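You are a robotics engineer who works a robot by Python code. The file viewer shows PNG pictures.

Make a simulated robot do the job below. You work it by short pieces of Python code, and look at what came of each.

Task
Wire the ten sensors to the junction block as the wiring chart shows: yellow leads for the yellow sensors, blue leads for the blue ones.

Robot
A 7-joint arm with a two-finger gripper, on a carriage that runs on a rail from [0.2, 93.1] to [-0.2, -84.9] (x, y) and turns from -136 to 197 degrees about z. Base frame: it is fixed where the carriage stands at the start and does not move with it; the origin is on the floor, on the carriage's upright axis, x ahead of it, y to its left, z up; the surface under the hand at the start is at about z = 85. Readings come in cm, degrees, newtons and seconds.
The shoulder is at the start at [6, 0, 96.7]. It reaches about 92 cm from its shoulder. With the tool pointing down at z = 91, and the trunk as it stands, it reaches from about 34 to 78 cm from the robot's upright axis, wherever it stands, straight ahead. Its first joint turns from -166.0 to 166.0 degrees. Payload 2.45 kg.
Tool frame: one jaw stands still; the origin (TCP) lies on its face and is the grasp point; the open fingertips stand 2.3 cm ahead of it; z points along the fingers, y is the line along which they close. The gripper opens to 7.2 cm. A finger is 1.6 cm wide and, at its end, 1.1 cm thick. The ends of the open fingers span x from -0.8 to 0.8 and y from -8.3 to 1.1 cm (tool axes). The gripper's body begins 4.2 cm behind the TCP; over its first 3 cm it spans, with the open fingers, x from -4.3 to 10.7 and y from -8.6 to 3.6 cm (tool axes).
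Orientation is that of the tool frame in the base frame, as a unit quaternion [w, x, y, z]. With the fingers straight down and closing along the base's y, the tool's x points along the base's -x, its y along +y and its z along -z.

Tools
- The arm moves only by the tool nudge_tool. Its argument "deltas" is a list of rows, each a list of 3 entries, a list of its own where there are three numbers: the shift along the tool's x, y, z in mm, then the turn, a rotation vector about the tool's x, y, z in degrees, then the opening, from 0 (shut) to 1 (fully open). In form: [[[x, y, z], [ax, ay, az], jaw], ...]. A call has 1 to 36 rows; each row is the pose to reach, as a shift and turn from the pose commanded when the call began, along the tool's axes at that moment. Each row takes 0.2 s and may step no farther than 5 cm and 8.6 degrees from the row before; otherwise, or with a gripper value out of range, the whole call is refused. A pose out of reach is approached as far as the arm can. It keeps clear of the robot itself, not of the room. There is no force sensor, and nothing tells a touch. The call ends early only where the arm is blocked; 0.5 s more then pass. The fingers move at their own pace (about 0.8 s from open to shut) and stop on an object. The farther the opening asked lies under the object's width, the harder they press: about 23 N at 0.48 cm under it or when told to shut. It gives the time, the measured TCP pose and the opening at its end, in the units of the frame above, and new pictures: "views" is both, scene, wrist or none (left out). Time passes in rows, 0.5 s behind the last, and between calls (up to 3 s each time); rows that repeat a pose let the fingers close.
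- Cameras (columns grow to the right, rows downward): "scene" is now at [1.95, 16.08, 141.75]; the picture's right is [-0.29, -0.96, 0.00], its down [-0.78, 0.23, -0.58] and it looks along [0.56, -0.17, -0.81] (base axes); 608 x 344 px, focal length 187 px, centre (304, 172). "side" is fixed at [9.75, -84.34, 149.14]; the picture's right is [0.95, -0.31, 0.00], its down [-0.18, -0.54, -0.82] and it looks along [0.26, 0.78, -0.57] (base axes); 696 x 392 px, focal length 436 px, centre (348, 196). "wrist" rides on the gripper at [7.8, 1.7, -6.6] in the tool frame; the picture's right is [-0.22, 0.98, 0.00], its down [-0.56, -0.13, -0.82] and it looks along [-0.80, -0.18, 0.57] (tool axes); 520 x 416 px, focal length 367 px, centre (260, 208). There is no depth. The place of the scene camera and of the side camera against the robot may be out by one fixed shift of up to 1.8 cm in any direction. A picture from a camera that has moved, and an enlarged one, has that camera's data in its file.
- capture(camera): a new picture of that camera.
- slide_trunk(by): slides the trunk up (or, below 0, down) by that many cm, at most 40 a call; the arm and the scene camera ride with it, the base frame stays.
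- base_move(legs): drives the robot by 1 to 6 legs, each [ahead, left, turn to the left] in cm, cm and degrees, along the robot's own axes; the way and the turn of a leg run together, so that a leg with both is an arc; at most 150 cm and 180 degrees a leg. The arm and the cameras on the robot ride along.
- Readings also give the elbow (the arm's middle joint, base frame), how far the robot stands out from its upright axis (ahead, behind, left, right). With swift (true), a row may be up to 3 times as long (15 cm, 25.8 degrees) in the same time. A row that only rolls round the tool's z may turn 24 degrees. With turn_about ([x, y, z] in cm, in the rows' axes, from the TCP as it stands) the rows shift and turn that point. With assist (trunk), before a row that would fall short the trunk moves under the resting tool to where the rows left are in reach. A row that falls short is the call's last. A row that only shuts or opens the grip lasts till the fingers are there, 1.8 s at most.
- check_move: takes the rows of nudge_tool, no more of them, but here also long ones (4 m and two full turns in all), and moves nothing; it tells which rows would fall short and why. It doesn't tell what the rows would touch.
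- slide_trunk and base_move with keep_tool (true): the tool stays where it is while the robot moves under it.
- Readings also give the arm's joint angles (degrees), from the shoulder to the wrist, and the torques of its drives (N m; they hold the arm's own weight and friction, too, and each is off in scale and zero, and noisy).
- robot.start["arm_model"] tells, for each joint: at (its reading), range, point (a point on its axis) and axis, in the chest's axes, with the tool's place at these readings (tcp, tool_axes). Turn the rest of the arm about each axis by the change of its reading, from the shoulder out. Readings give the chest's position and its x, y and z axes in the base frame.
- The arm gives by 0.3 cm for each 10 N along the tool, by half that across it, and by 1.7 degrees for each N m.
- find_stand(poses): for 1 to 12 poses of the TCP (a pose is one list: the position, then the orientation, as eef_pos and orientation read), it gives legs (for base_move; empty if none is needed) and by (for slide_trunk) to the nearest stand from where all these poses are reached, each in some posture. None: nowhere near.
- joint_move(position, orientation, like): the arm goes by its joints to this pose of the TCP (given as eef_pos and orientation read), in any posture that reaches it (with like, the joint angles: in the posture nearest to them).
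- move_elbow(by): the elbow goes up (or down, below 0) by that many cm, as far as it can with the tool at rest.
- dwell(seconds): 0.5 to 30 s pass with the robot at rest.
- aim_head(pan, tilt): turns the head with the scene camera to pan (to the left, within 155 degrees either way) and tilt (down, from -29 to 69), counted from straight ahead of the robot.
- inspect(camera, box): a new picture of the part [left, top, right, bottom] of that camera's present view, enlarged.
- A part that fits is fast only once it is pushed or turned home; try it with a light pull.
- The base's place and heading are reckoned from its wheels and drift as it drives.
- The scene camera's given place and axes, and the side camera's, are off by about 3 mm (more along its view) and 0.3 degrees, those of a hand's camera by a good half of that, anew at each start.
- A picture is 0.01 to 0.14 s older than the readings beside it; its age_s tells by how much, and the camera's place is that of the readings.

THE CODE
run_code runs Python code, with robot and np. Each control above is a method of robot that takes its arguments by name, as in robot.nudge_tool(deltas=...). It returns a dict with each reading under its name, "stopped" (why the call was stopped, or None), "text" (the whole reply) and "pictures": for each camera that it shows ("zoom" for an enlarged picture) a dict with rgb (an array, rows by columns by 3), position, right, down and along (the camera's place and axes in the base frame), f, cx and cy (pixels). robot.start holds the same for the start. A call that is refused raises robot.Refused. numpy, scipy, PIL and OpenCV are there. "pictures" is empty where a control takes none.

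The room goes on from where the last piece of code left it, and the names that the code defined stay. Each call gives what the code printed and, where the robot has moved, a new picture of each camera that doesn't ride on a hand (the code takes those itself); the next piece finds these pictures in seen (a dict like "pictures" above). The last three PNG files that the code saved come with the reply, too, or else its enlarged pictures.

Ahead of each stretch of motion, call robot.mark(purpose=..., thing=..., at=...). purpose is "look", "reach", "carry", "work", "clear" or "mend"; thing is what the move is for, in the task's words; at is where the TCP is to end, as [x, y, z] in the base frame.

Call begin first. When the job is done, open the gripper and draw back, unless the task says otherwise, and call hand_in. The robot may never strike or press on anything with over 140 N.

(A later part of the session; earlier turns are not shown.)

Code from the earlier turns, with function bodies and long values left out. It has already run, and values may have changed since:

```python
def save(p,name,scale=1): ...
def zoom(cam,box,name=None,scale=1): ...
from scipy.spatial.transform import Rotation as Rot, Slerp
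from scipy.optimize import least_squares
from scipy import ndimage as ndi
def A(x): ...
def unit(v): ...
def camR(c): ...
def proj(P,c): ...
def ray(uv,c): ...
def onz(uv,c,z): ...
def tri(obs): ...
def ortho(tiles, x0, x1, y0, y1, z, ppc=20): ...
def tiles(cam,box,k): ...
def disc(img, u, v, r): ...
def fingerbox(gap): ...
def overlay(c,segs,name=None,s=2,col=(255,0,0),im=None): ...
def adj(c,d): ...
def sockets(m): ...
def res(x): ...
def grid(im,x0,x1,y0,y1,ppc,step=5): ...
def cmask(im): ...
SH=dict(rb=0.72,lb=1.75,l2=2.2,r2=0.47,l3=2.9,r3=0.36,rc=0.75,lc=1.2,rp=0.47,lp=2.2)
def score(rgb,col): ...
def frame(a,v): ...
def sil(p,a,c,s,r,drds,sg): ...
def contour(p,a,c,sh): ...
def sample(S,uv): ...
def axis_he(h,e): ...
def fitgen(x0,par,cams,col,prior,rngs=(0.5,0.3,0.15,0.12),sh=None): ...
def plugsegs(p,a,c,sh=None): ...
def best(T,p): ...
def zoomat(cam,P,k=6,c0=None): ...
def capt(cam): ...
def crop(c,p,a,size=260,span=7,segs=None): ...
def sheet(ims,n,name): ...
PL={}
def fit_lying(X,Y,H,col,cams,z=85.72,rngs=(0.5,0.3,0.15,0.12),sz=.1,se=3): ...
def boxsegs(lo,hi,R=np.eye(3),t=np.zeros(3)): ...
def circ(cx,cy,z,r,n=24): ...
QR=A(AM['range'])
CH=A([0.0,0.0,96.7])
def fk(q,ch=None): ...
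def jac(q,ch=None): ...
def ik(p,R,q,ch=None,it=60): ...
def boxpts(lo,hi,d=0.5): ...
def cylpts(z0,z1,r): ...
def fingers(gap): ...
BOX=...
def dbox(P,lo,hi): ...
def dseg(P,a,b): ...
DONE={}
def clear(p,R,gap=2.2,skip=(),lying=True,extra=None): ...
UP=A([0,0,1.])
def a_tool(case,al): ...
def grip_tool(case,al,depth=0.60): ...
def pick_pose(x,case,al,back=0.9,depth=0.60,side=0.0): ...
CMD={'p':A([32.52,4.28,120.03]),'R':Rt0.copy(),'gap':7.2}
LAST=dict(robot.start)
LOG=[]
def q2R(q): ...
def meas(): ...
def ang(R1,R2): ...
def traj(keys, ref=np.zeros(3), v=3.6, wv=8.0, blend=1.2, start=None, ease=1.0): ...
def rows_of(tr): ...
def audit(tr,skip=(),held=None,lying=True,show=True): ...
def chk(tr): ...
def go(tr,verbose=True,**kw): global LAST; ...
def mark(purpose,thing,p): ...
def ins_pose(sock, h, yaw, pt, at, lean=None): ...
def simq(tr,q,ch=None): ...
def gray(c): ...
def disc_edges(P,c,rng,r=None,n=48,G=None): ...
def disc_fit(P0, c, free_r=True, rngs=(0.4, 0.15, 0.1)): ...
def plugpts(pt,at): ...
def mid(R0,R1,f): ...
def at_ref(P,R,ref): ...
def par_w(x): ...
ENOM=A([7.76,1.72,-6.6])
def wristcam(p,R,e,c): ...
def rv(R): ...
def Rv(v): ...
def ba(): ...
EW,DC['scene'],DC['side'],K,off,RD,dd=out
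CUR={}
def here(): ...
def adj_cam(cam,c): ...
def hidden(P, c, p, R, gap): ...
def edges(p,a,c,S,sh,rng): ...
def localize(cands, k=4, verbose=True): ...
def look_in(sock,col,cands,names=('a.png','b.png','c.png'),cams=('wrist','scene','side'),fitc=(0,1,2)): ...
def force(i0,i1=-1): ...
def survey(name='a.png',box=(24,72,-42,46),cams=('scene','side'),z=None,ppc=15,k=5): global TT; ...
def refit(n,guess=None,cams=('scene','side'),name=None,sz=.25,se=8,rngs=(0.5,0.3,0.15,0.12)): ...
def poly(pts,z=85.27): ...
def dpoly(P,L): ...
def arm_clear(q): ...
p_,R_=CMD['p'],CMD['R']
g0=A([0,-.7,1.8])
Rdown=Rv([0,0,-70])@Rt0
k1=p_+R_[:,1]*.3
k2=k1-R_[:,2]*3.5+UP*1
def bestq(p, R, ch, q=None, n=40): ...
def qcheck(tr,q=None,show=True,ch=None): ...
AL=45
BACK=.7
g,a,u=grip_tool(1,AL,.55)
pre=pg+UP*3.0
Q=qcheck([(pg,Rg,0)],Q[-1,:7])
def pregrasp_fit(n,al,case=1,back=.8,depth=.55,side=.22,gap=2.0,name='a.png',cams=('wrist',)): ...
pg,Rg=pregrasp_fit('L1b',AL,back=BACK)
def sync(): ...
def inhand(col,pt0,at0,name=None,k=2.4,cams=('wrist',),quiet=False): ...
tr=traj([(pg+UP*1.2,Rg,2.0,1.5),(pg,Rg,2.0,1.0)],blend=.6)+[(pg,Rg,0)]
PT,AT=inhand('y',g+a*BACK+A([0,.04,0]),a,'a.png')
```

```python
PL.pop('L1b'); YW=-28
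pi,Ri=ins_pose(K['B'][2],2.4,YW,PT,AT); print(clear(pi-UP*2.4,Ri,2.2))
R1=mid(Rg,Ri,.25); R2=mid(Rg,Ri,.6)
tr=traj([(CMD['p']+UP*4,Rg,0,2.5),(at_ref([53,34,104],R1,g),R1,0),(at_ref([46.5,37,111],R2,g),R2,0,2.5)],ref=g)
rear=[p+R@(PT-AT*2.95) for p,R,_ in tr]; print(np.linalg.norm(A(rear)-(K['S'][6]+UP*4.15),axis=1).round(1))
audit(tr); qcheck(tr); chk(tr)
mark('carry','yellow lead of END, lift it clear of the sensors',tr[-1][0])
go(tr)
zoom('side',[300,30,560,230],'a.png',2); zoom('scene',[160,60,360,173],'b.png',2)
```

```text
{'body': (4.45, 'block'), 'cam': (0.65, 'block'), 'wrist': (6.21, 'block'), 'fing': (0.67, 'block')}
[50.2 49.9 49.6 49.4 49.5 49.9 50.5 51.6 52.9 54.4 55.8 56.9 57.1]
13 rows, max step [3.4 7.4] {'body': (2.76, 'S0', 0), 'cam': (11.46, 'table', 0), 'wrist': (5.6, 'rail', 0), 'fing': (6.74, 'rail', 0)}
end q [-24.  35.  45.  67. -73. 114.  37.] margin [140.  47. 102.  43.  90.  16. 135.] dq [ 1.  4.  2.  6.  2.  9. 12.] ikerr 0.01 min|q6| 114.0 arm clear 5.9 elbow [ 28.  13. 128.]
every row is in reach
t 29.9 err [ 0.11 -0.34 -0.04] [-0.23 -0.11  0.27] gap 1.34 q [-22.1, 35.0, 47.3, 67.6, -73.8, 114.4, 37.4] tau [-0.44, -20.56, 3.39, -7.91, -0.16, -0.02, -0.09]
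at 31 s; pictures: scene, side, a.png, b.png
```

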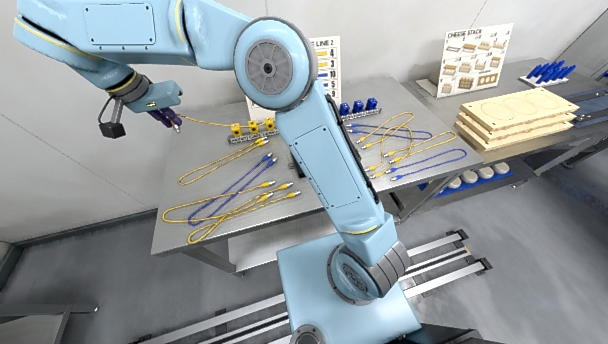

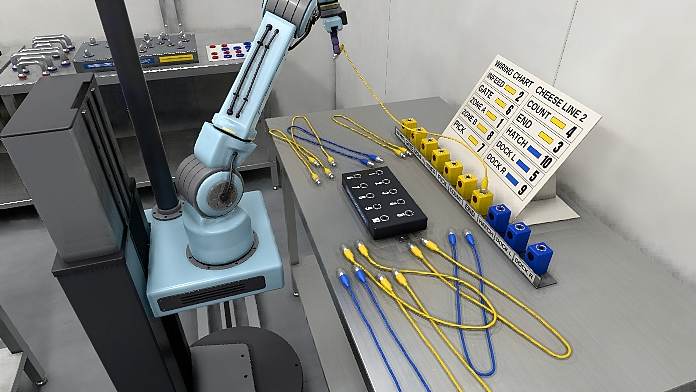

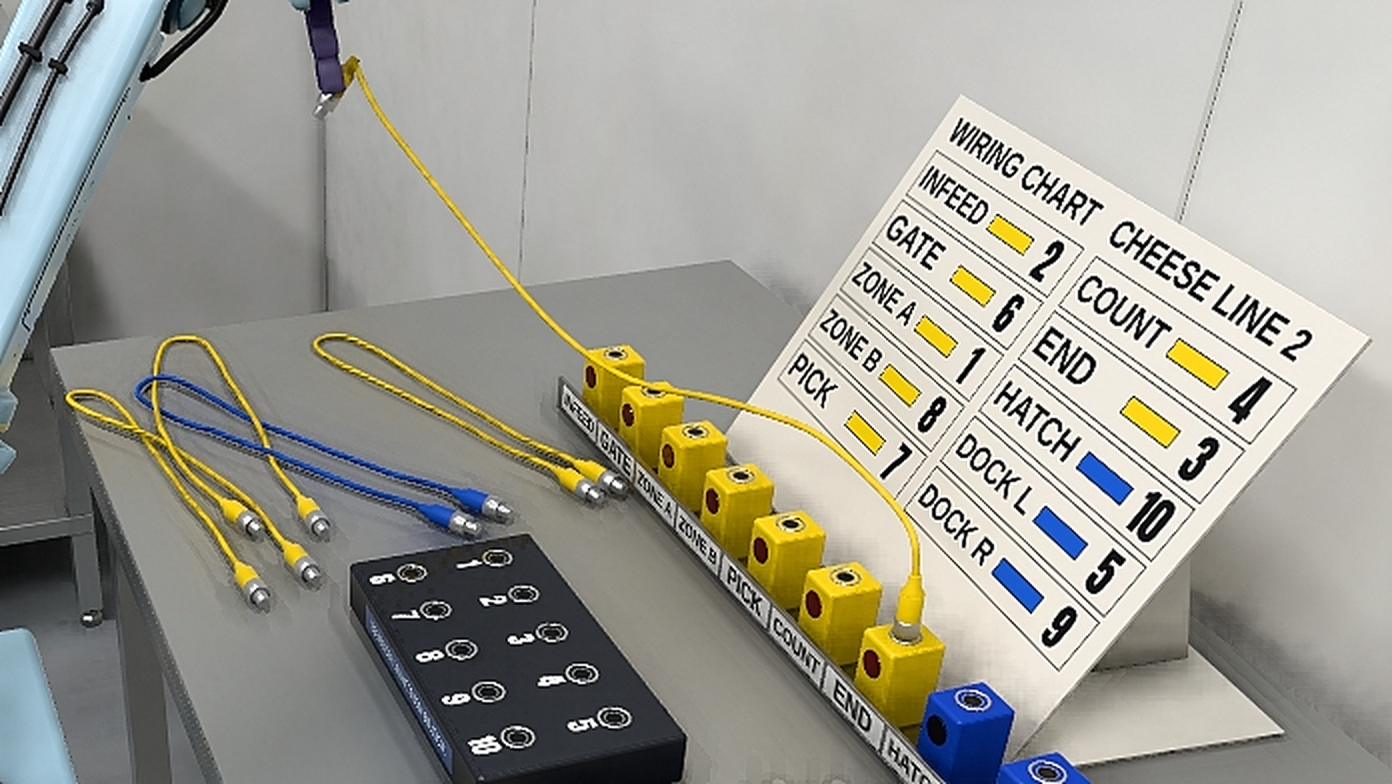

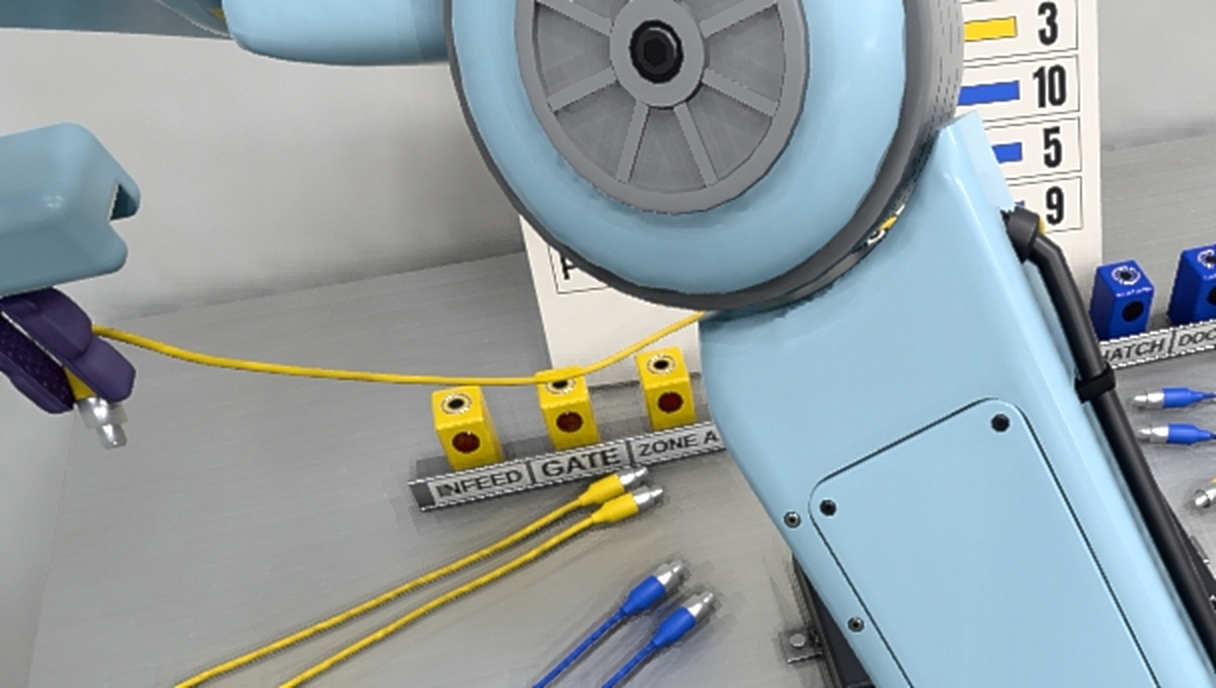

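```python
za=adj_cam('side',zoom('side',[300,30,560,230])); zb=adj_cam('scene',zoom('scene',[160,60,360,173]))
def dens(P,n=40):
    P=A(P); s=np.r_[0,np.cumsum(np.linalg.norm(np.diff(P,axis=0),axis=1))]; t=np.linspace(0,s[-1],n); return np.c_[[np.interp(t,s,P[:,k]) for k in range(P.shape[1])]].T
sa=dens(A([(355,65),(390,125),(440,195),(490,258),(540,315),(590,357),(630,378),(680,391),(740,405),(800,425),(850,457),(890,502),(915,550),(916,575)])/2,300)
sb=A([(95,330),(150,347),(210,362),(300,373),(400,378),(500,381),(560,376),(610,362),(660,337),(700,316),(880,228)])/2
C3=[]
for u in sb:
    r=[tri([(u,zb),(v,za)]) for v in sa]; e=A([k[1][0] for k in r]); loc=[i for i in range(1,len(e)-1) if e[i]<e[i-1] and e[i]<=e[i+1] and e[i]<.3] or [int(e.argmin())]
    print([(r[i][0].round(1),round(e[i],2)) for i in loc]); C3.append(r[int(e.argmin())][0])
here(); print(CUR['p']+CUR['R']@(PT-AT*2.95))
```

```text
[(array([ 47.7,  35.9, 112.3]), np.float64(0.02))]
[(array([ 48.7,  34.8, 110.4]), np.float64(0.02))]
[(array([ 49.4,  33.1, 108.8]), np.float64(0.02))]
[(array([ 50.8,  30.3, 106.4]), np.float64(0.0))]
[(array([ 52.2,  26.4, 104.1]), np.float64(0.0)), (array([85.7, 33. , 79.5]), np.float64(0.0)), (array([96.8, 35.2, 71.3]), np.float64(0.01))]
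[(array([ 53.9,  22.1, 101.5]), np.float64(0.01)), (array([71. , 23.9, 88.5]), np.float64(0.02)), (array([97.1, 26.6, 68.6]), np.float64(0.02))]
[(array([ 54.6,  19. , 100.5]), np.float64(0.0)), (array([65.8, 19.5, 91.9]), np.float64(0.0)), (array([93.5, 20.8, 70.6]), np.float64(0.01))]
[(array([ 53.5,  16.2, 101.7]), np.float64(0.0)), (array([63.8, 16.2, 93.9]), np.float64(0.0)), (array([89.6, 16. , 74.2]), np.float64(0.04))]
[(array([ 51. ,  13.5, 104.5]), np.float64(0.0)), (array([63.8, 12.7, 95. ]), np.float64(0.01)), (array([85.4, 11.4, 78.9]), np.float64(0.01))]
[(array([ 49. ,  11.6, 106.7]), np.float64(0.0)), (array([64.1, 10. , 95.8]), np.float64(0.01)), (array([81.7,  8.1, 82.9]), np.float64(0.01))]
[(array([ 43.1,   4.2, 113.7]), np.float64(0.01)), (array([64.4, -2.2, 99.4]), np.float64(0.03))]
[ 47.942  36.695 112.802]
at 32 s; pictures: 311_zoom.png, 312_zoom.png
```

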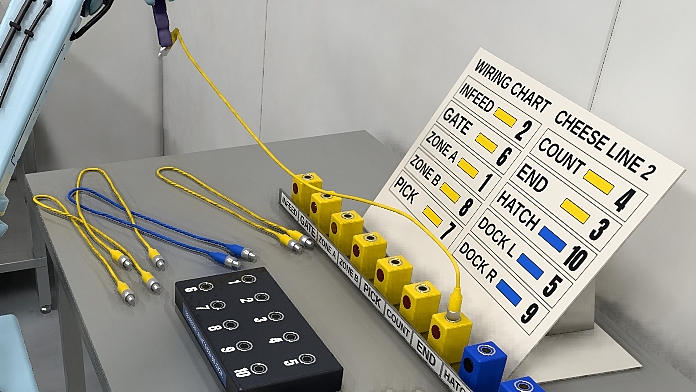

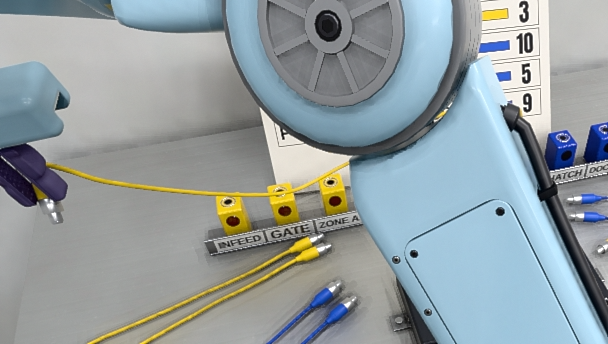

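```python
Rm_=mid(CMD['R'],Ri,.6)
tr=traj([(at_ref([52,16,108],Rm_,g),Rm_,0),(at_ref([52.5,-1,108],Ri,g),Ri,0)],ref=g)
audit(tr); Q=qcheck(tr); chk(tr)
t3=traj([(pi,Ri,0,2)],ref=g,start=(tr[-1][0]-UP*12,Ri,0)); qcheck(t3,Q[-1,:7],ch=CH-UP*12); print(clear(tr[-1][0]-UP*12,Ri,1.4), tr[-1][0]-UP*12, pi)
mark('carry','yellow lead of END, plug to socket 3',pi)
go(tr)
c0=A(LAST['chest position']); pm0=meas()[0]
LAST=robot.slide_trunk(by=-12); print(LAST['text']); print(meas()[0]-pm0)
CMD['p']=CMD['p']-UP*12
zoom('side',[300,80,520,260],'a.png',2); here(); save(capt('wrist'),'b.png',2); print(CUR['pr']-CMD['p'])
```

```text
14 rows, max step [3.3 3.6] {'body': (21.96, 'block', 13), 'cam': (17.68, 'block', 13), 'wrist': (23.72, 'block', 13), 'fing': (18.2, 'block', 13)}
end q [ 31.   4.  43. 122. -71.  39.  75.] margin [133.  83.  96.  25.  90.  50.  97.] dq [5. 3. 2. 7. 2. 7. 4.] ikerr 0.01 min|q6| 39.0 arm clear 18.2 elbow [ 12.  -1. 137.]
every row is in reach
end q [ 35.  -2.  40. 133. -75.  27.  84.] margin [129.  82. 104.  14.  89. 125.  88.] dq [1. 2. 1. 3. 1. 3. 3.] ikerr 0.0 min|q6| 27.0 arm clear 14.7 elbow [  8.   1. 125.]
{'body': (9.96, 'block'), 'cam': (5.68, 'block'), 'wrist': (11.72, 'block'), 'fing': (6.21, 'block')} [51.387  0.38  97.074] [46.477 -2.736 93.97 ]
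t 34.9 err [ 0.13 -0.23  0.1 ] [-0.01  0.07 -0.16] gap 1.34 q [31.4, 3.9, 43.7, 121.4, -71.6, 39.4, 75.2] tau [-0.77, -8.87, 0.02, -8.42, -0.64, -0.22, -0.07]
clock: 36.9
eef_pos: [51.43, 0.23, 97.1]
orientation: [0.369, 0.22, 0.898, -0.095]
finger_gap: 1.34
joint angles: [32.6, 3.8, 45.0, 121.3, -71.5, 39.6, 74.9]
joint torques: [-0.76, -8.6, -0.18, -8.12, -0.63, -0.35, -0.09]
elbow: [12.02, -0.75, 125.06]
trunk travel left (down, up): [-33.0, 26.0]
robot x, y, heading: [-0.19, -0.13, 0.0]
stands out: [53.9, 22.8, 114.1, 106.0]
chest position: [-0.0, -0.06, 84.61]
chest axes: [[1.0, 0.0, 0.0], [0.0, 1.0, 0.0], [0.0, 0.0, 1.0]]
head pan, tilt: [-16.7, 54.6]
[ -0.09   0.08 -12.07]
[ 0.118 -0.145  0.05 ]
at 37 s; pictures: scene, side, a.png, b.png
```

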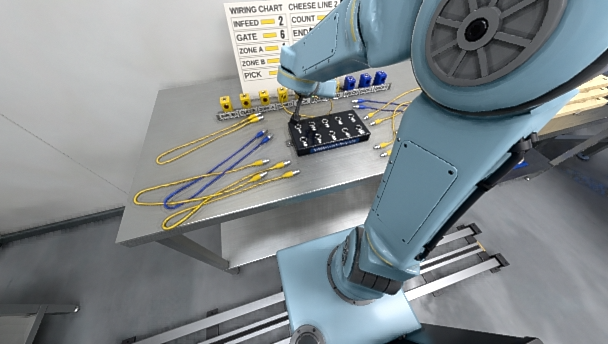

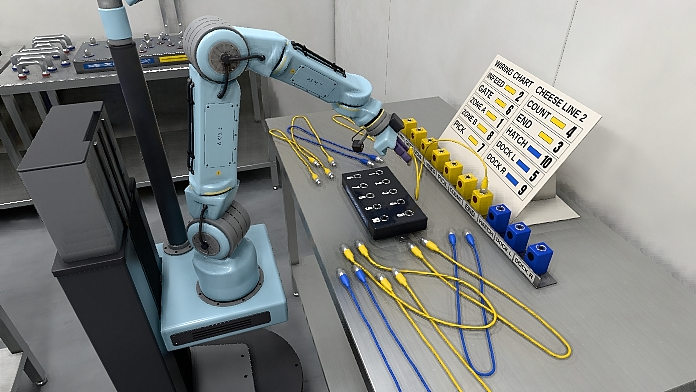

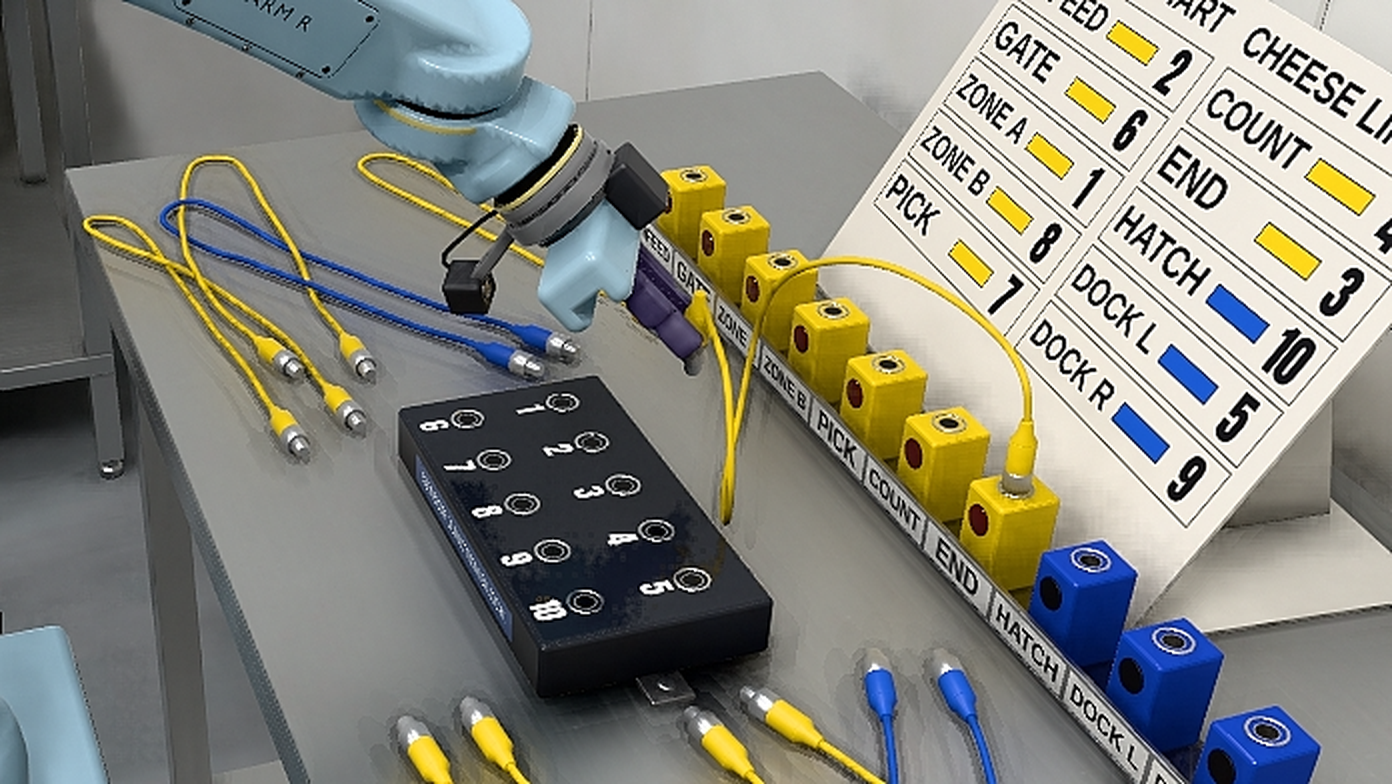

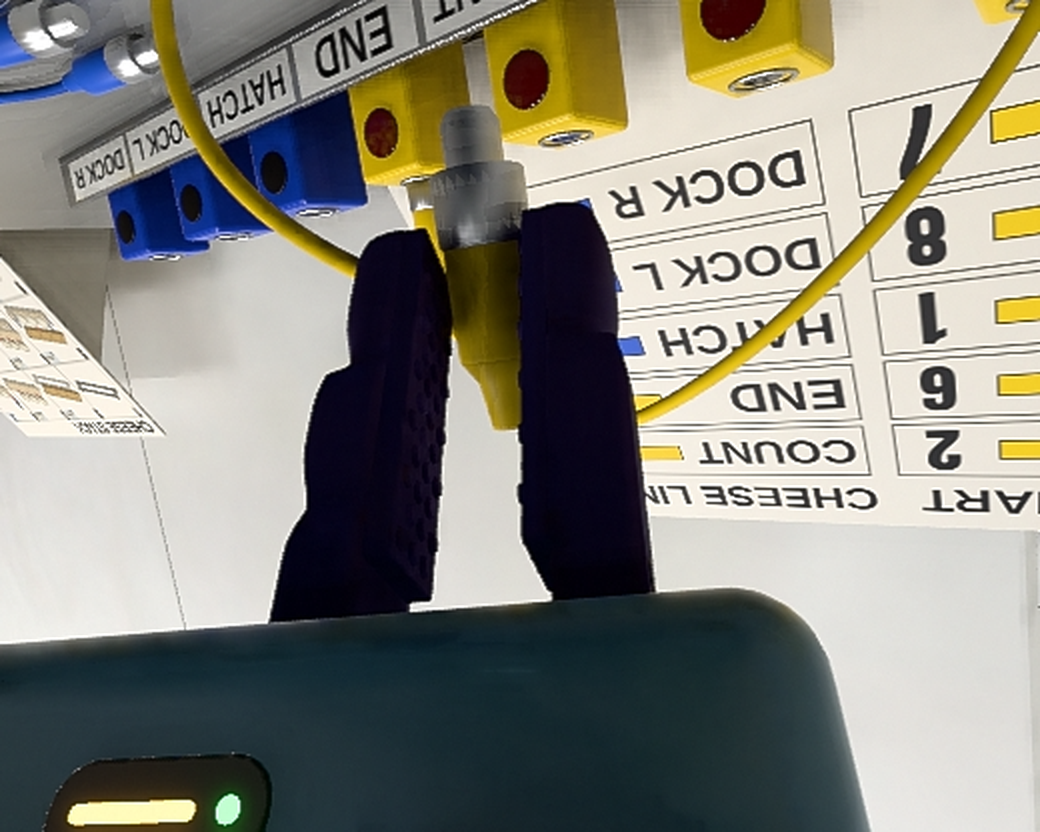

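```python
sync()
pi,Ri=ins_pose(K['B'][2],1.85,YW,PT,AT)
tr=traj([(pi+UP*1.2,Ri,0,2.5),(pi,Ri,0,1.5)],ref=g,blend=.8); audit(tr,held={'plug':plugpts(PT,AT)})
go(tr); here(); print(CUR['pr']-CMD['p'])
d,O=localize([('B',i) for i in range(10)])
cw=capt('wrist'); save(cw,'a.png',2)
Pw=CUR['p']+CUR['R']@PT; aw=CUR['R']@AT
z=zoomat('wrist',Pw+aw*1.2,2.6); overlay(z,plugsegs(Pw,aw,z)+list(circ(*K['B'][2],RD)),'b.png')
z=zoomat('side',Pw,6); overlay(z,plugsegs(Pw,aw,z)+list(circ(*K['B'][2],RD)),'c.png')
```

```text
5 rows, max step [2.4 0. ] {'body': (6.3, 'block', 4), 'cam': (2.45, 'block', 4), 'wrist': (8.06, 'block', 4), 'fing': (2.52, 'block', 4), 'plug': (0.81, 'block', 4)}
t 38.2 err [-0.14 -0.05 -0.22] [-0.01  0.07 -0.16] gap 1.34 q [36.1, -1.9, 41.4, 134.1, -77.8, 27.0, 87.9] tau [-0.37, -6.47, -0.5, -8.03, -0.35, -0.03, -0.17]
[-0.092 -0.099 -0.191]
   B 2 [0.064 0.099] 0.54 47
   B 3 [0.043 0.099] 0.531 46
   B 4 [0.037 0.108] 0.529 35
  shift [-0.007 -0.139 -0.024 -0.036  0.003 -0.005] n 2 chi2 2.3
at 39 s; pictures: scene, side, a.png, b.png, c.png
```

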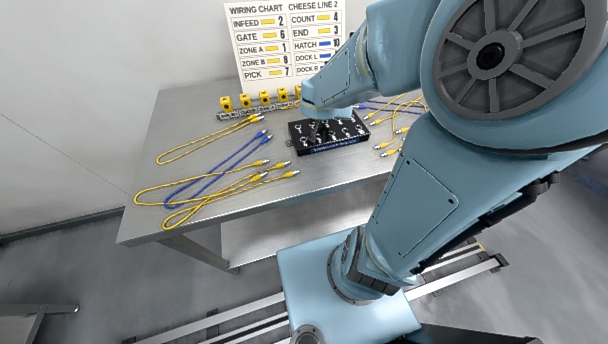

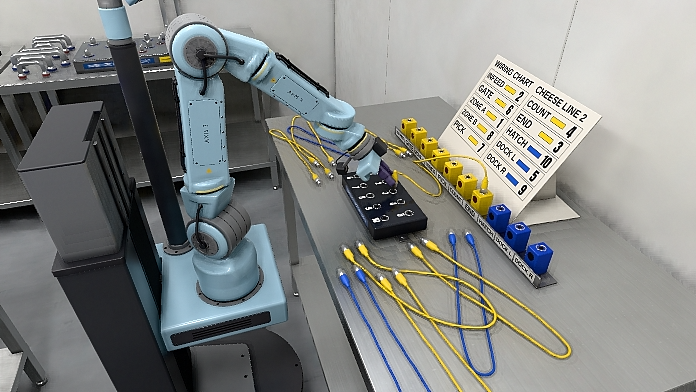

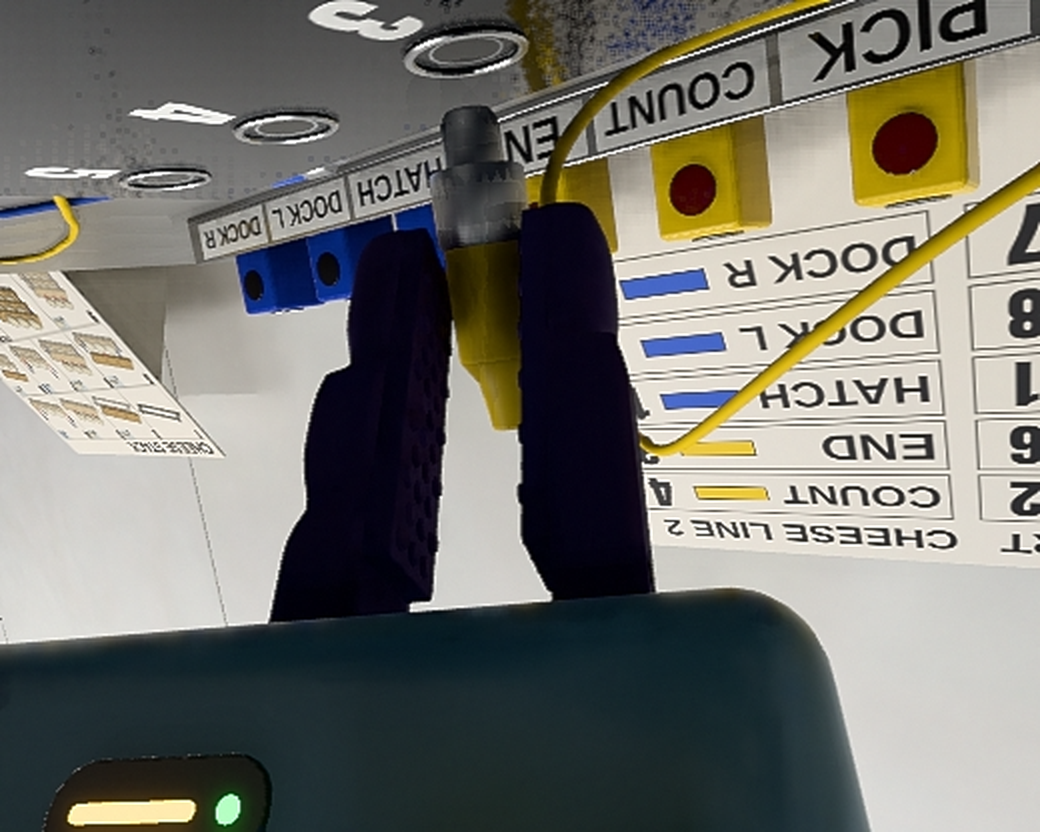

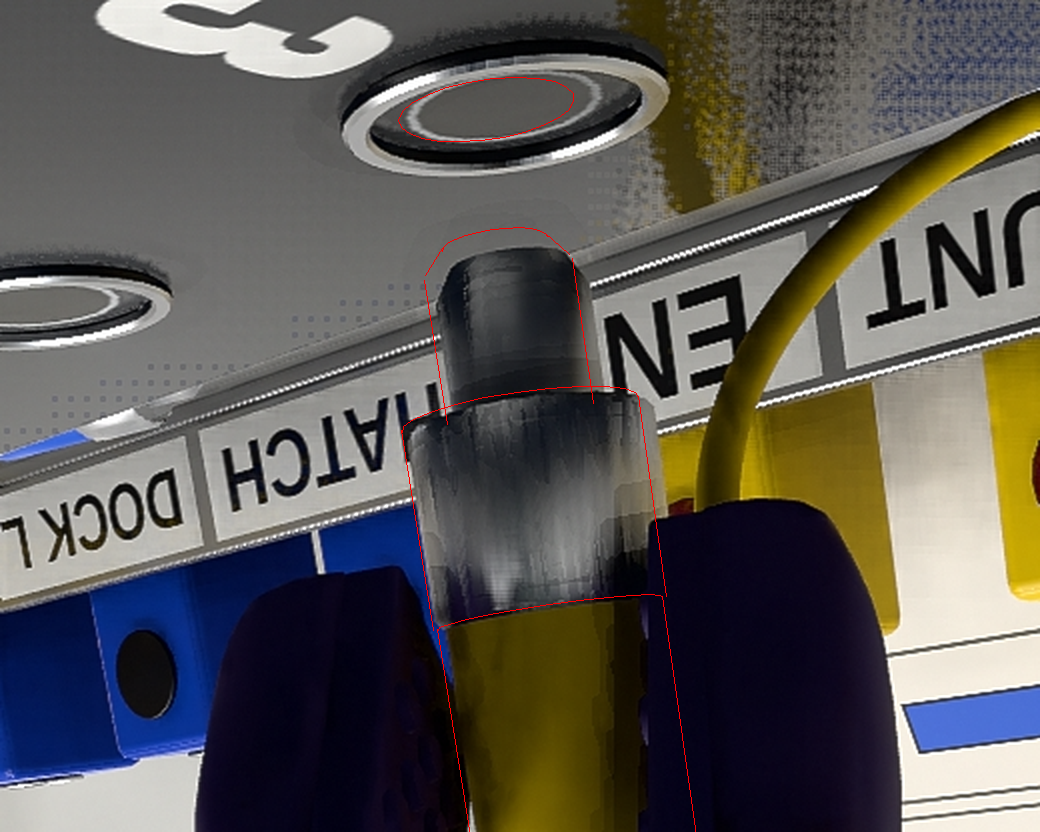

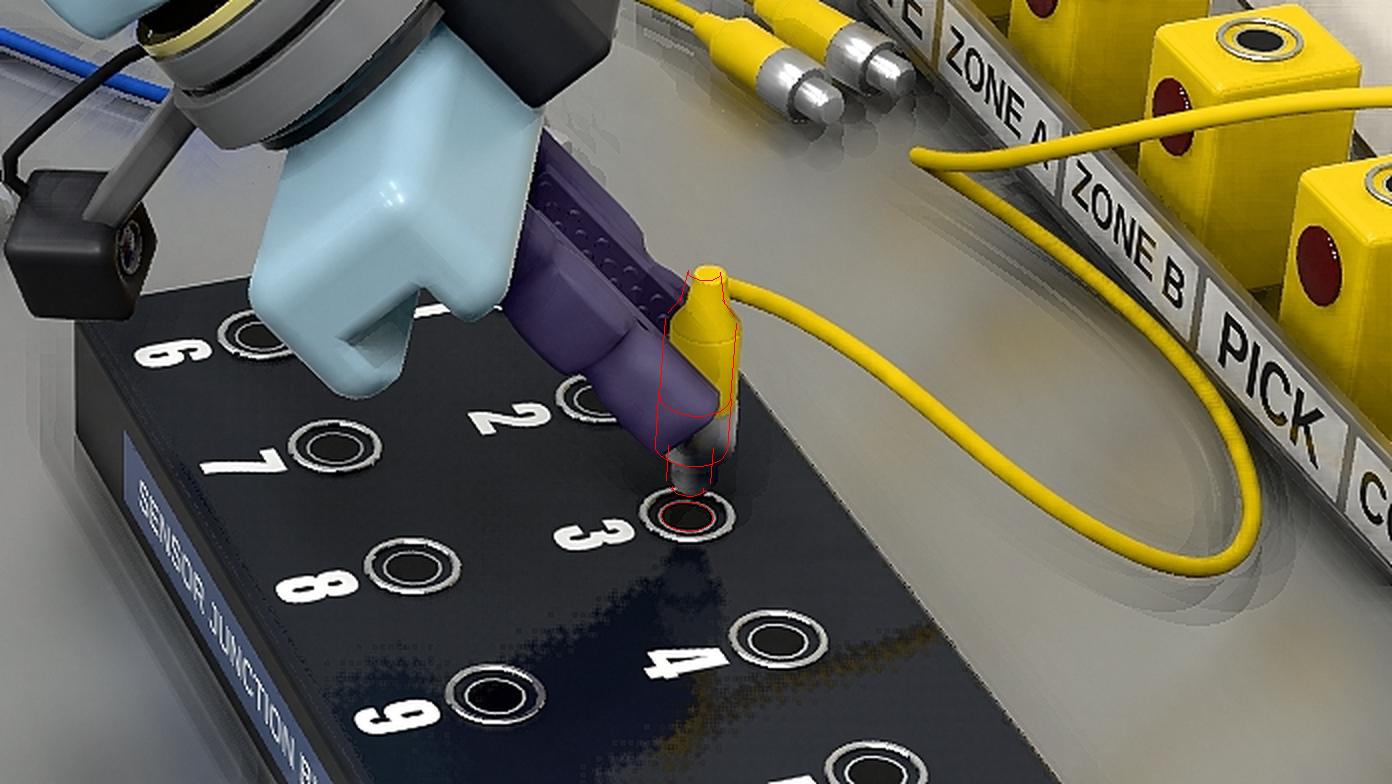

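```python
SH.update(ch=0.13,rt=0.33)
def mcontour(p,a,c,sh):
    P=[];N=[]
    for sg in(1,-1):
        for t in np.linspace(.1,.9,8):
            q,n=sil(p,a,c,sh['lc']*t,sh['rc'],0,sg);P.append(q);N.append(n)
        for t in np.linspace(.15,.72,7):
            q,n=sil(p,a,c,sh['lc']+(sh['lp']-sh['lc'])*t,sh['rp'],0,sg);P.append(q);N.append(n)
    e1,e2=frame(a,c['position']-p); va=unit(c['position']-p-a*1.7)@a
    sgn=1 if va<0 else -1
    for th in np.radians(np.linspace(-40,40,6)): P.append(p+a*sh['lp']+sh['rt']*(sgn*e1*np.cos(th)+e2*np.sin(th)));N.append(a)
    for th in np.radians(np.linspace(-60,60,8)): P.append(p+a*sh['lc']+(sh['rc']-.03)*(e1*np.cos(th)+e2*np.sin(th)));N.append(a)
    return A(P),A(N)
def medges(p,a,c,sh,rng):
    P,N=mcontour(p,a,c,sh); uv=proj(P,c); n=proj(P+0.02*N,c)-uv; n/=np.linalg.norm(n,axis=1)[:,None]
    ppc=c['f']/((p-c['position'])@c['along']); t=np.arange(-rng*ppc,rng*ppc+.01,.25); tg=np.c_[-n[:,1],n[:,0]]
    L=np.sqrt(c['rgb'].astype(np.float32)+6); G=0
    for k in range(3):
        pr=np.mean([sample(L[...,k],uv[:,None,:]+t[None,:,None]*n[:,None,:]+tg[:,None,:]*o*ppc) for o in(-.04,-.02,0,.02,.04)],0)
        G=G+ndi.gaussian_filter1d(pr,3.2,axis=1,order=1,mode='nearest')**2
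    G=np.sqrt(G)*4; k=(G*np.exp(-.5*(t/(rng*ppc*.7))**2)).argmax(1); e=uv+t[k][:,None]*n; h,w_=L.shape[:2]
    ok=(G[np.arange(len(k)),k]>0.35)&(k>2)&(k<len(t)-3)&(e[:,0]>2)&(e[:,0]<w_-2)&(e[:,1]>2)&(e[:,1]<h-2)
    ok&=~hidden(P,c,CUR['p'],CUR['R'],LAST['finger_gap'])&~hidden(P+.08*N,c,CUR['p'],CUR['R'],LAST['finger_gap'])
    return e,n,ok,ppc
def fitgen2(x0,par,cams,col,prior,rngs=(0.25,0.16,0.1,0.07),metal=(0,)):
    x=A(x0); Ss=[score(c['rgb'],col) for c in cams]
    for rng in rngs:
        p,a,s=par(x); E=[edges(p,a,c,S,s,max(rng,.1)) for c,S in zip(cams,Ss)]; M=[medges(p,a,cams[i],s,min(rng,.18)) for i in metal]
        def f(x):
            p,a,s=par(x); r=[]
            for c,(e,n,ok,ppc) in zip(cams,E): r.append((((proj(contour(p,a,c,s)[0],c)-e)*n).sum(1)/max(0.8,0.01*ppc))[ok])
            for i,(e,n,ok,ppc) in zip(metal,M): r.append((((proj(mcontour(p,a,cams[i],s)[0],cams[i])-e)*n).sum(1)/max(0.8,0.012*ppc))[ok])
            return np.concatenate(r+[prior(x)])
        so=least_squares(f,x,loss='soft_l1' if rng>0.15 else 'cauchy',max_nfev=15); x=so.x
    return x,[int(e[2].sum()) for e in E+M],float(np.median(np.abs(so.fun)))
def apply_loc(d):
    CUR['p']=CUR['p']+d[:3]+CUR['R']@ENOM-Rv(d[3:])@CUR['R']@ENOM; CUR['R']=Rv(d[3:])@CUR['R']
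apply_loc(d)
Pw=CUR['p']+CUR['R']@PT; aw=CUR['R']@AT
Z=[zoomat('wrist',Pw,2.0),zoomat('side',Pw,6)]; ks=['rc','lc','rp','lp']; s0=A([SH[k] for k in ks])
for cams,free in ((Z[:1],0),(Z,0),(Z,1)):
    par=lambda x:(x[:3],unit([x[3],x[4],-1]),{**SH,**dict(zip(ks,x[5:]))})
    x,nn,md=fitgen2(np.r_[Pw,0,0,s0],par,cams,'y',lambda x:np.r_[(x[:3]-Pw)/.3,x[3:5]/.06,(x[5:]-s0)/(.1 if free else .001)])
    P_,a_,s_=par(x); print(x,nn,round(md,2),'tool',CUR['R'].T@(P_-CUR['p']),'tip-socket',P_+2.1*a_-K['B'][2])
overlay(Z[0],plugsegs(P_,a_,Z[0],s_)+list(circ(*K['B'][2],RD)),'a.png'); crop(Z[1],P_,a_,800,8,plugsegs(P_,a_,Z[1],s_)+list(circ(*K['B'][2],RD))).save('b.png')
```

```text
[47.513 -4.16  91.682  0.094 -0.068  0.73   1.2    0.45   2.2  ] [29, 39] 1.03 tool [ 0.055 -0.575  2.239] tip-socket [ 0.11  -0.22   0.938]
[47.634 -4.27  91.61   0.011  0.003  0.73   1.2    0.45   2.2  ] [26, 28, 30] 0.33 tool [-0.005 -0.616  2.402] tip-socket [ 0.058 -0.183  0.852]
[47.633 -4.261 91.607  0.01   0.011  0.786  1.19   0.5    2.111] [29, 27, 37] 0.28 tool [ 0.001 -0.608  2.4  ] tip-socket [ 0.054 -0.157  0.849]
at 39 s; pictures: a.png, b.png
```

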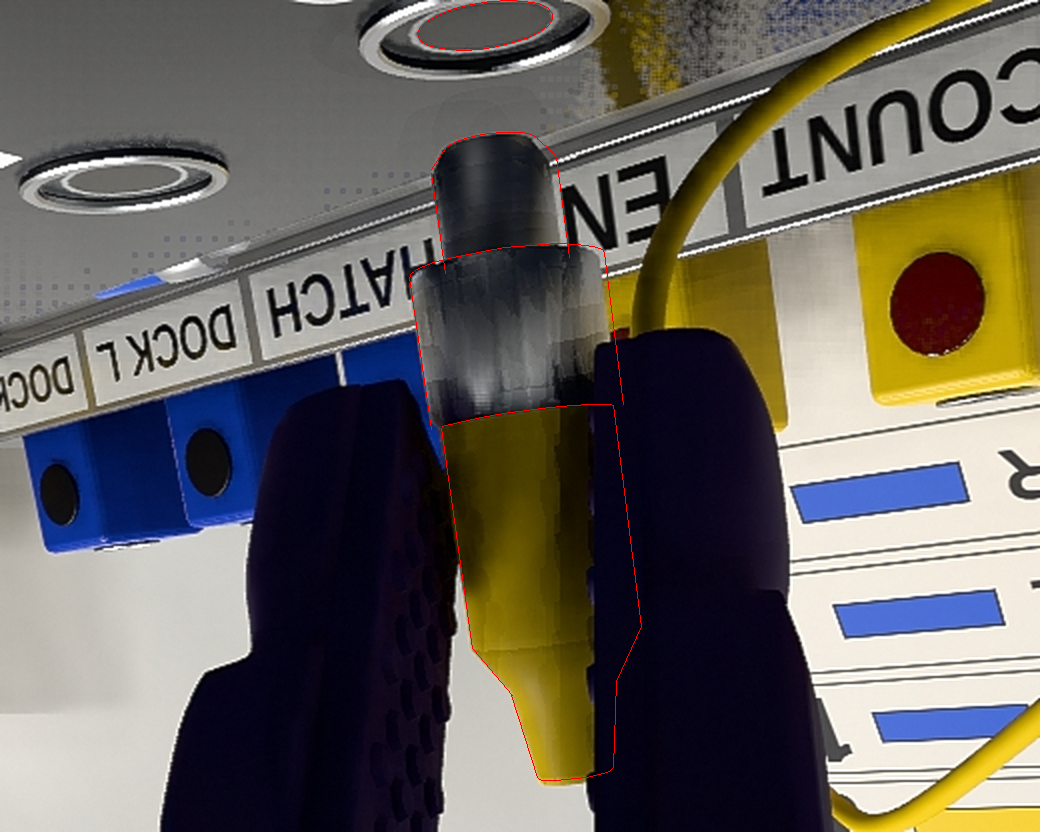

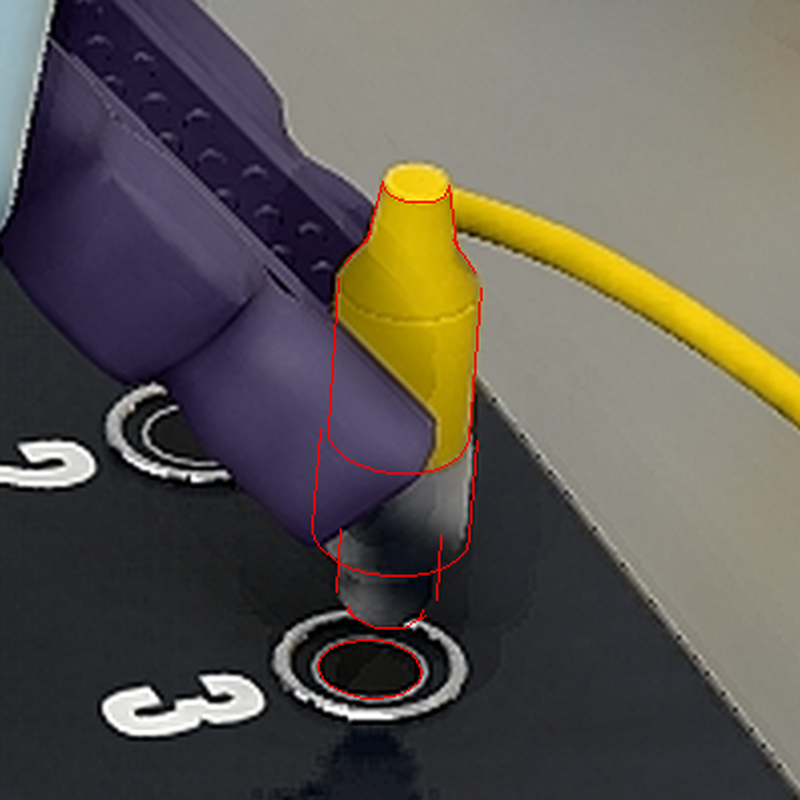

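```python
SH.update(rc=0.78,lc=1.19,rp=0.5,lp=2.11,rt=.36)
PT=CUR['R'].T@(P_-CUR['p']); AT=CUR['R'].T@a_
def push(sock,thing,over=0.9,relax=0.25,dxy=(0,0),level=True):
    global REF
    P_=CUR['p']+CUR['R']@PT; a_=CUR['R']@AT; tip=P_+a_*SH['lp']
    ax=np.cross(a_,-UP); dR=Rot.from_rotvec(ax).as_matrix() if level and np.linalg.norm(ax)>np.radians(1.0) else np.eye(3)
    Rn=dR@CMD['R']; tt=PT+AT*SH['lp']; h0=tip[2]-sock[2]
    def pose(h): return CMD['p']+CMD['R']@tt+(sock+UP*h+A([*dxy,0])-tip)-Rn@tt
    pin=SH['lp']-SH['lc']
    hs=[min(.45,h0),.12,-.25,-.65,-pin-over*.25,-pin-over*.7,-pin-over,-pin-over,-pin-(over+relax)/2,-pin-relax]
    tr=[(pose(h),Rn,0) for h in hs]; mark('work',thing,pose(-pin)); REF=len(LOG)-1
    w_=clear(pose(-pin),Rn,1.4,lying=True); print('seated clearance',w_)
    go(tr); print('force',force(REF)[0])
def look_in(sock,col,cands,names=('a.png','b.png'),cams=('wrist','side'),fitc=None):
    here(); d,O=localize(cands,verbose=False); apply_loc(d)
    Pw=CUR['p']+CUR['R']@PT; a0=CUR['R']@AT; Z=[zoomat(c,Pw,2.0 if c=='wrist' else 6) for c in cams]
    x,nn,md=fitgen(np.r_[Pw,-a0[:2]/a0[2]],par_w,Z,col,lambda x:np.r_[(x[:3]-Pw)/.15,(x[3:]+a0[:2]/a0[2])/.04],rngs=(.3,.2,.12,.1)); P_,a_,_=par_w(x)
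    print('n sockets',len(O),'true-cmd',CUR['p']-CMD['p'],'edges',nn,round(md,2),'in hand moved',CUR['R'].T@(P_-CUR['p'])-PT,'tilt',np.degrees(x[3:]),'collar-socket',P_+SH['lc']*a_-sock)
    ims=[crop(z,P_+a_*.8,a_,640,8,plugsegs(P_,a_,z)+list(circ(*sock,RD))) for z in Z]
    if names: sheet(ims,len(ims),names[0])
    return P_,a_
push(K['B'][2],'push the plug into socket 3')
look_in(K['B'][2],'y',[('B',i) for i in (3,4)])
```

```text
seated clearance {'body': (4.54, 'block'), 'cam': (0.75, 'block'), 'wrist': (6.31, 'block'), 'fing': (0.76, 'block')}
t 41.7 err [-0.   -0.    0.16] [-0.28 -0.39 -0.11] gap 1.34 q [35.0, 0.7, 42.1, 136.1, -89.2, 28.8, 99.1] tau [-0.42, -5.0, -0.36, -5.41, 0.04, -0.28, -0.1]
force [ 1.519 -0.983  5.231]
n sockets 0 true-cmd [ 0.016 -0.026  0.076] edges [21, 30] 0.36 in hand moved [-0.077 -0.053  0.071] tilt [-0.032 -0.31 ] collar-socket [ 0.124  0.036 -0.045]
at 42 s; pictures: scene, side, a.png
```

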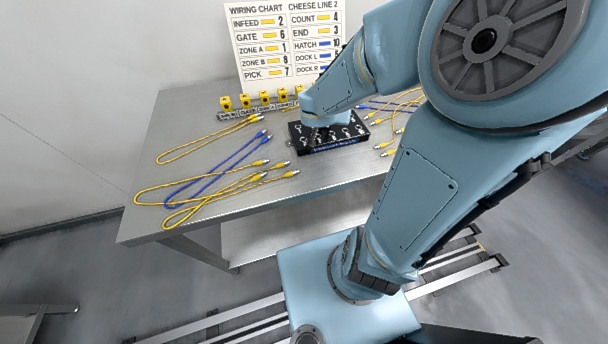

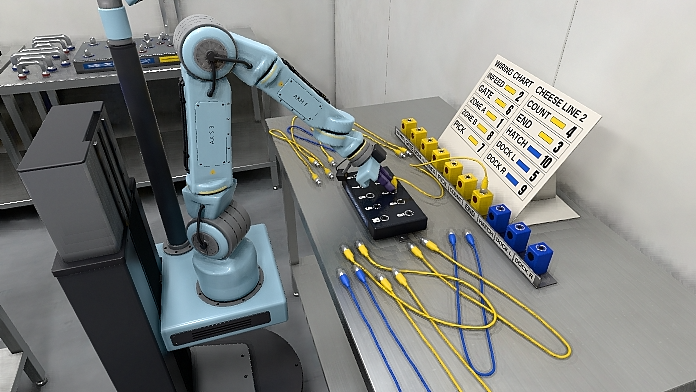

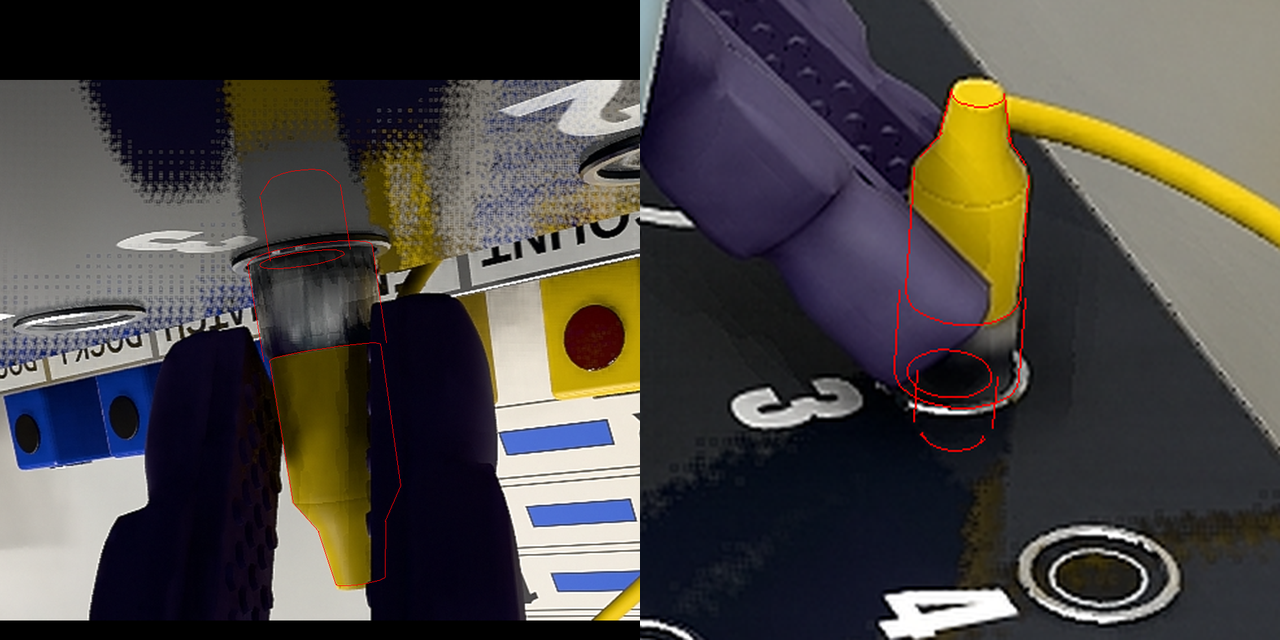

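```python
DONE['3']=K['B'][2]
ims=refit('L2b',cams=('scene','side'))+refit('L2a',cams=('scene','side')); sheet(ims,2,'a.png')
# scene camera check after the trunk move
for t,i in (('S',0),('S',1),('S',2),('B',9)):
    c=zoomat('scene',K[t][i],6); f=disc_fit(K[t][i],c,rngs=(.4,.25,.2)); print(t,i,None if f is None else (f[0]-K[t][i],f[1:]))
for al in (45,50):
  for side,gap in ((.2,1.75),(.6,2.15),(1.0,2.55)):
    p,R=pick_pose(PL['L2b'][0],1,al,back=.8,depth=.58,side=side); print(al,side,clear(p,R,gap,skip=('L2b',)))
# rail plate position
z=zoomat('side',A([63,17,86]),6); overlay(z,boxsegs(*BOX['rail']),'b.png')
```

```text
L2b [ 59.24   16.846  85.717 -74.512  -0.864] [37, 32] 0.28 moved [ 0.369  0.106 -0.073 -2.449  2.32 ]
L2a [ 61.396  17.532  85.832 -68.122  -0.683] [33, 46] 0.35 moved [ 0.05  -0.01  -0.001 -1.838  1.174]
S 0 (array([-0.047,  0.002,  0.   ]), (np.float64(0.4807060387307518), 42))
S 1 (array([-0.034, -0.   ,  0.   ]), (np.float64(0.47439942465574464), 39))
S 2 (array([-0.026,  0.011,  0.   ]), (np.float64(0.4771841976443961), 41))
B 9 (array([-0.017,  0.009,  0.   ]), (np.float64(0.4956694985371316), 46))
45 0.2 {'body': (-0.29, 'S0'), 'cam': (8.68, 'S2'), 'wrist': (4.54, 'S0'), 'fing': (-0.55, 'L2a')}
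45 0.6 {'body': (0.06, 'S0'), 'cam': (8.93, 'S2'), 'wrist': (4.9, 'S0'), 'fing': (-0.55, 'L2a')}
45 1.0 {'body': (0.45, 'S0'), 'cam': (9.19, 'S2'), 'wrist': (5.27, 'S0'), 'fing': (-0.55, 'L2a')}
50 0.2 {'body': (-0.29, 'S0'), 'cam': (8.84, 'S1'), 'wrist': (4.49, 'S0'), 'fing': (-0.58, 'L2a')}
50 0.6 {'body': (0.07, 'S0'), 'cam': (9.13, 'S1'), 'wrist': (4.81, 'table'), 'fing': (-0.58, 'L2a')}
50 1.0 {'body': (0.45, 'S0'), 'cam': (9.43, 'S1'), 'wrist': (4.81, 'table'), 'fing': (-0.58, 'L2a')}
at 42 s; pictures: a.png, b.png
```

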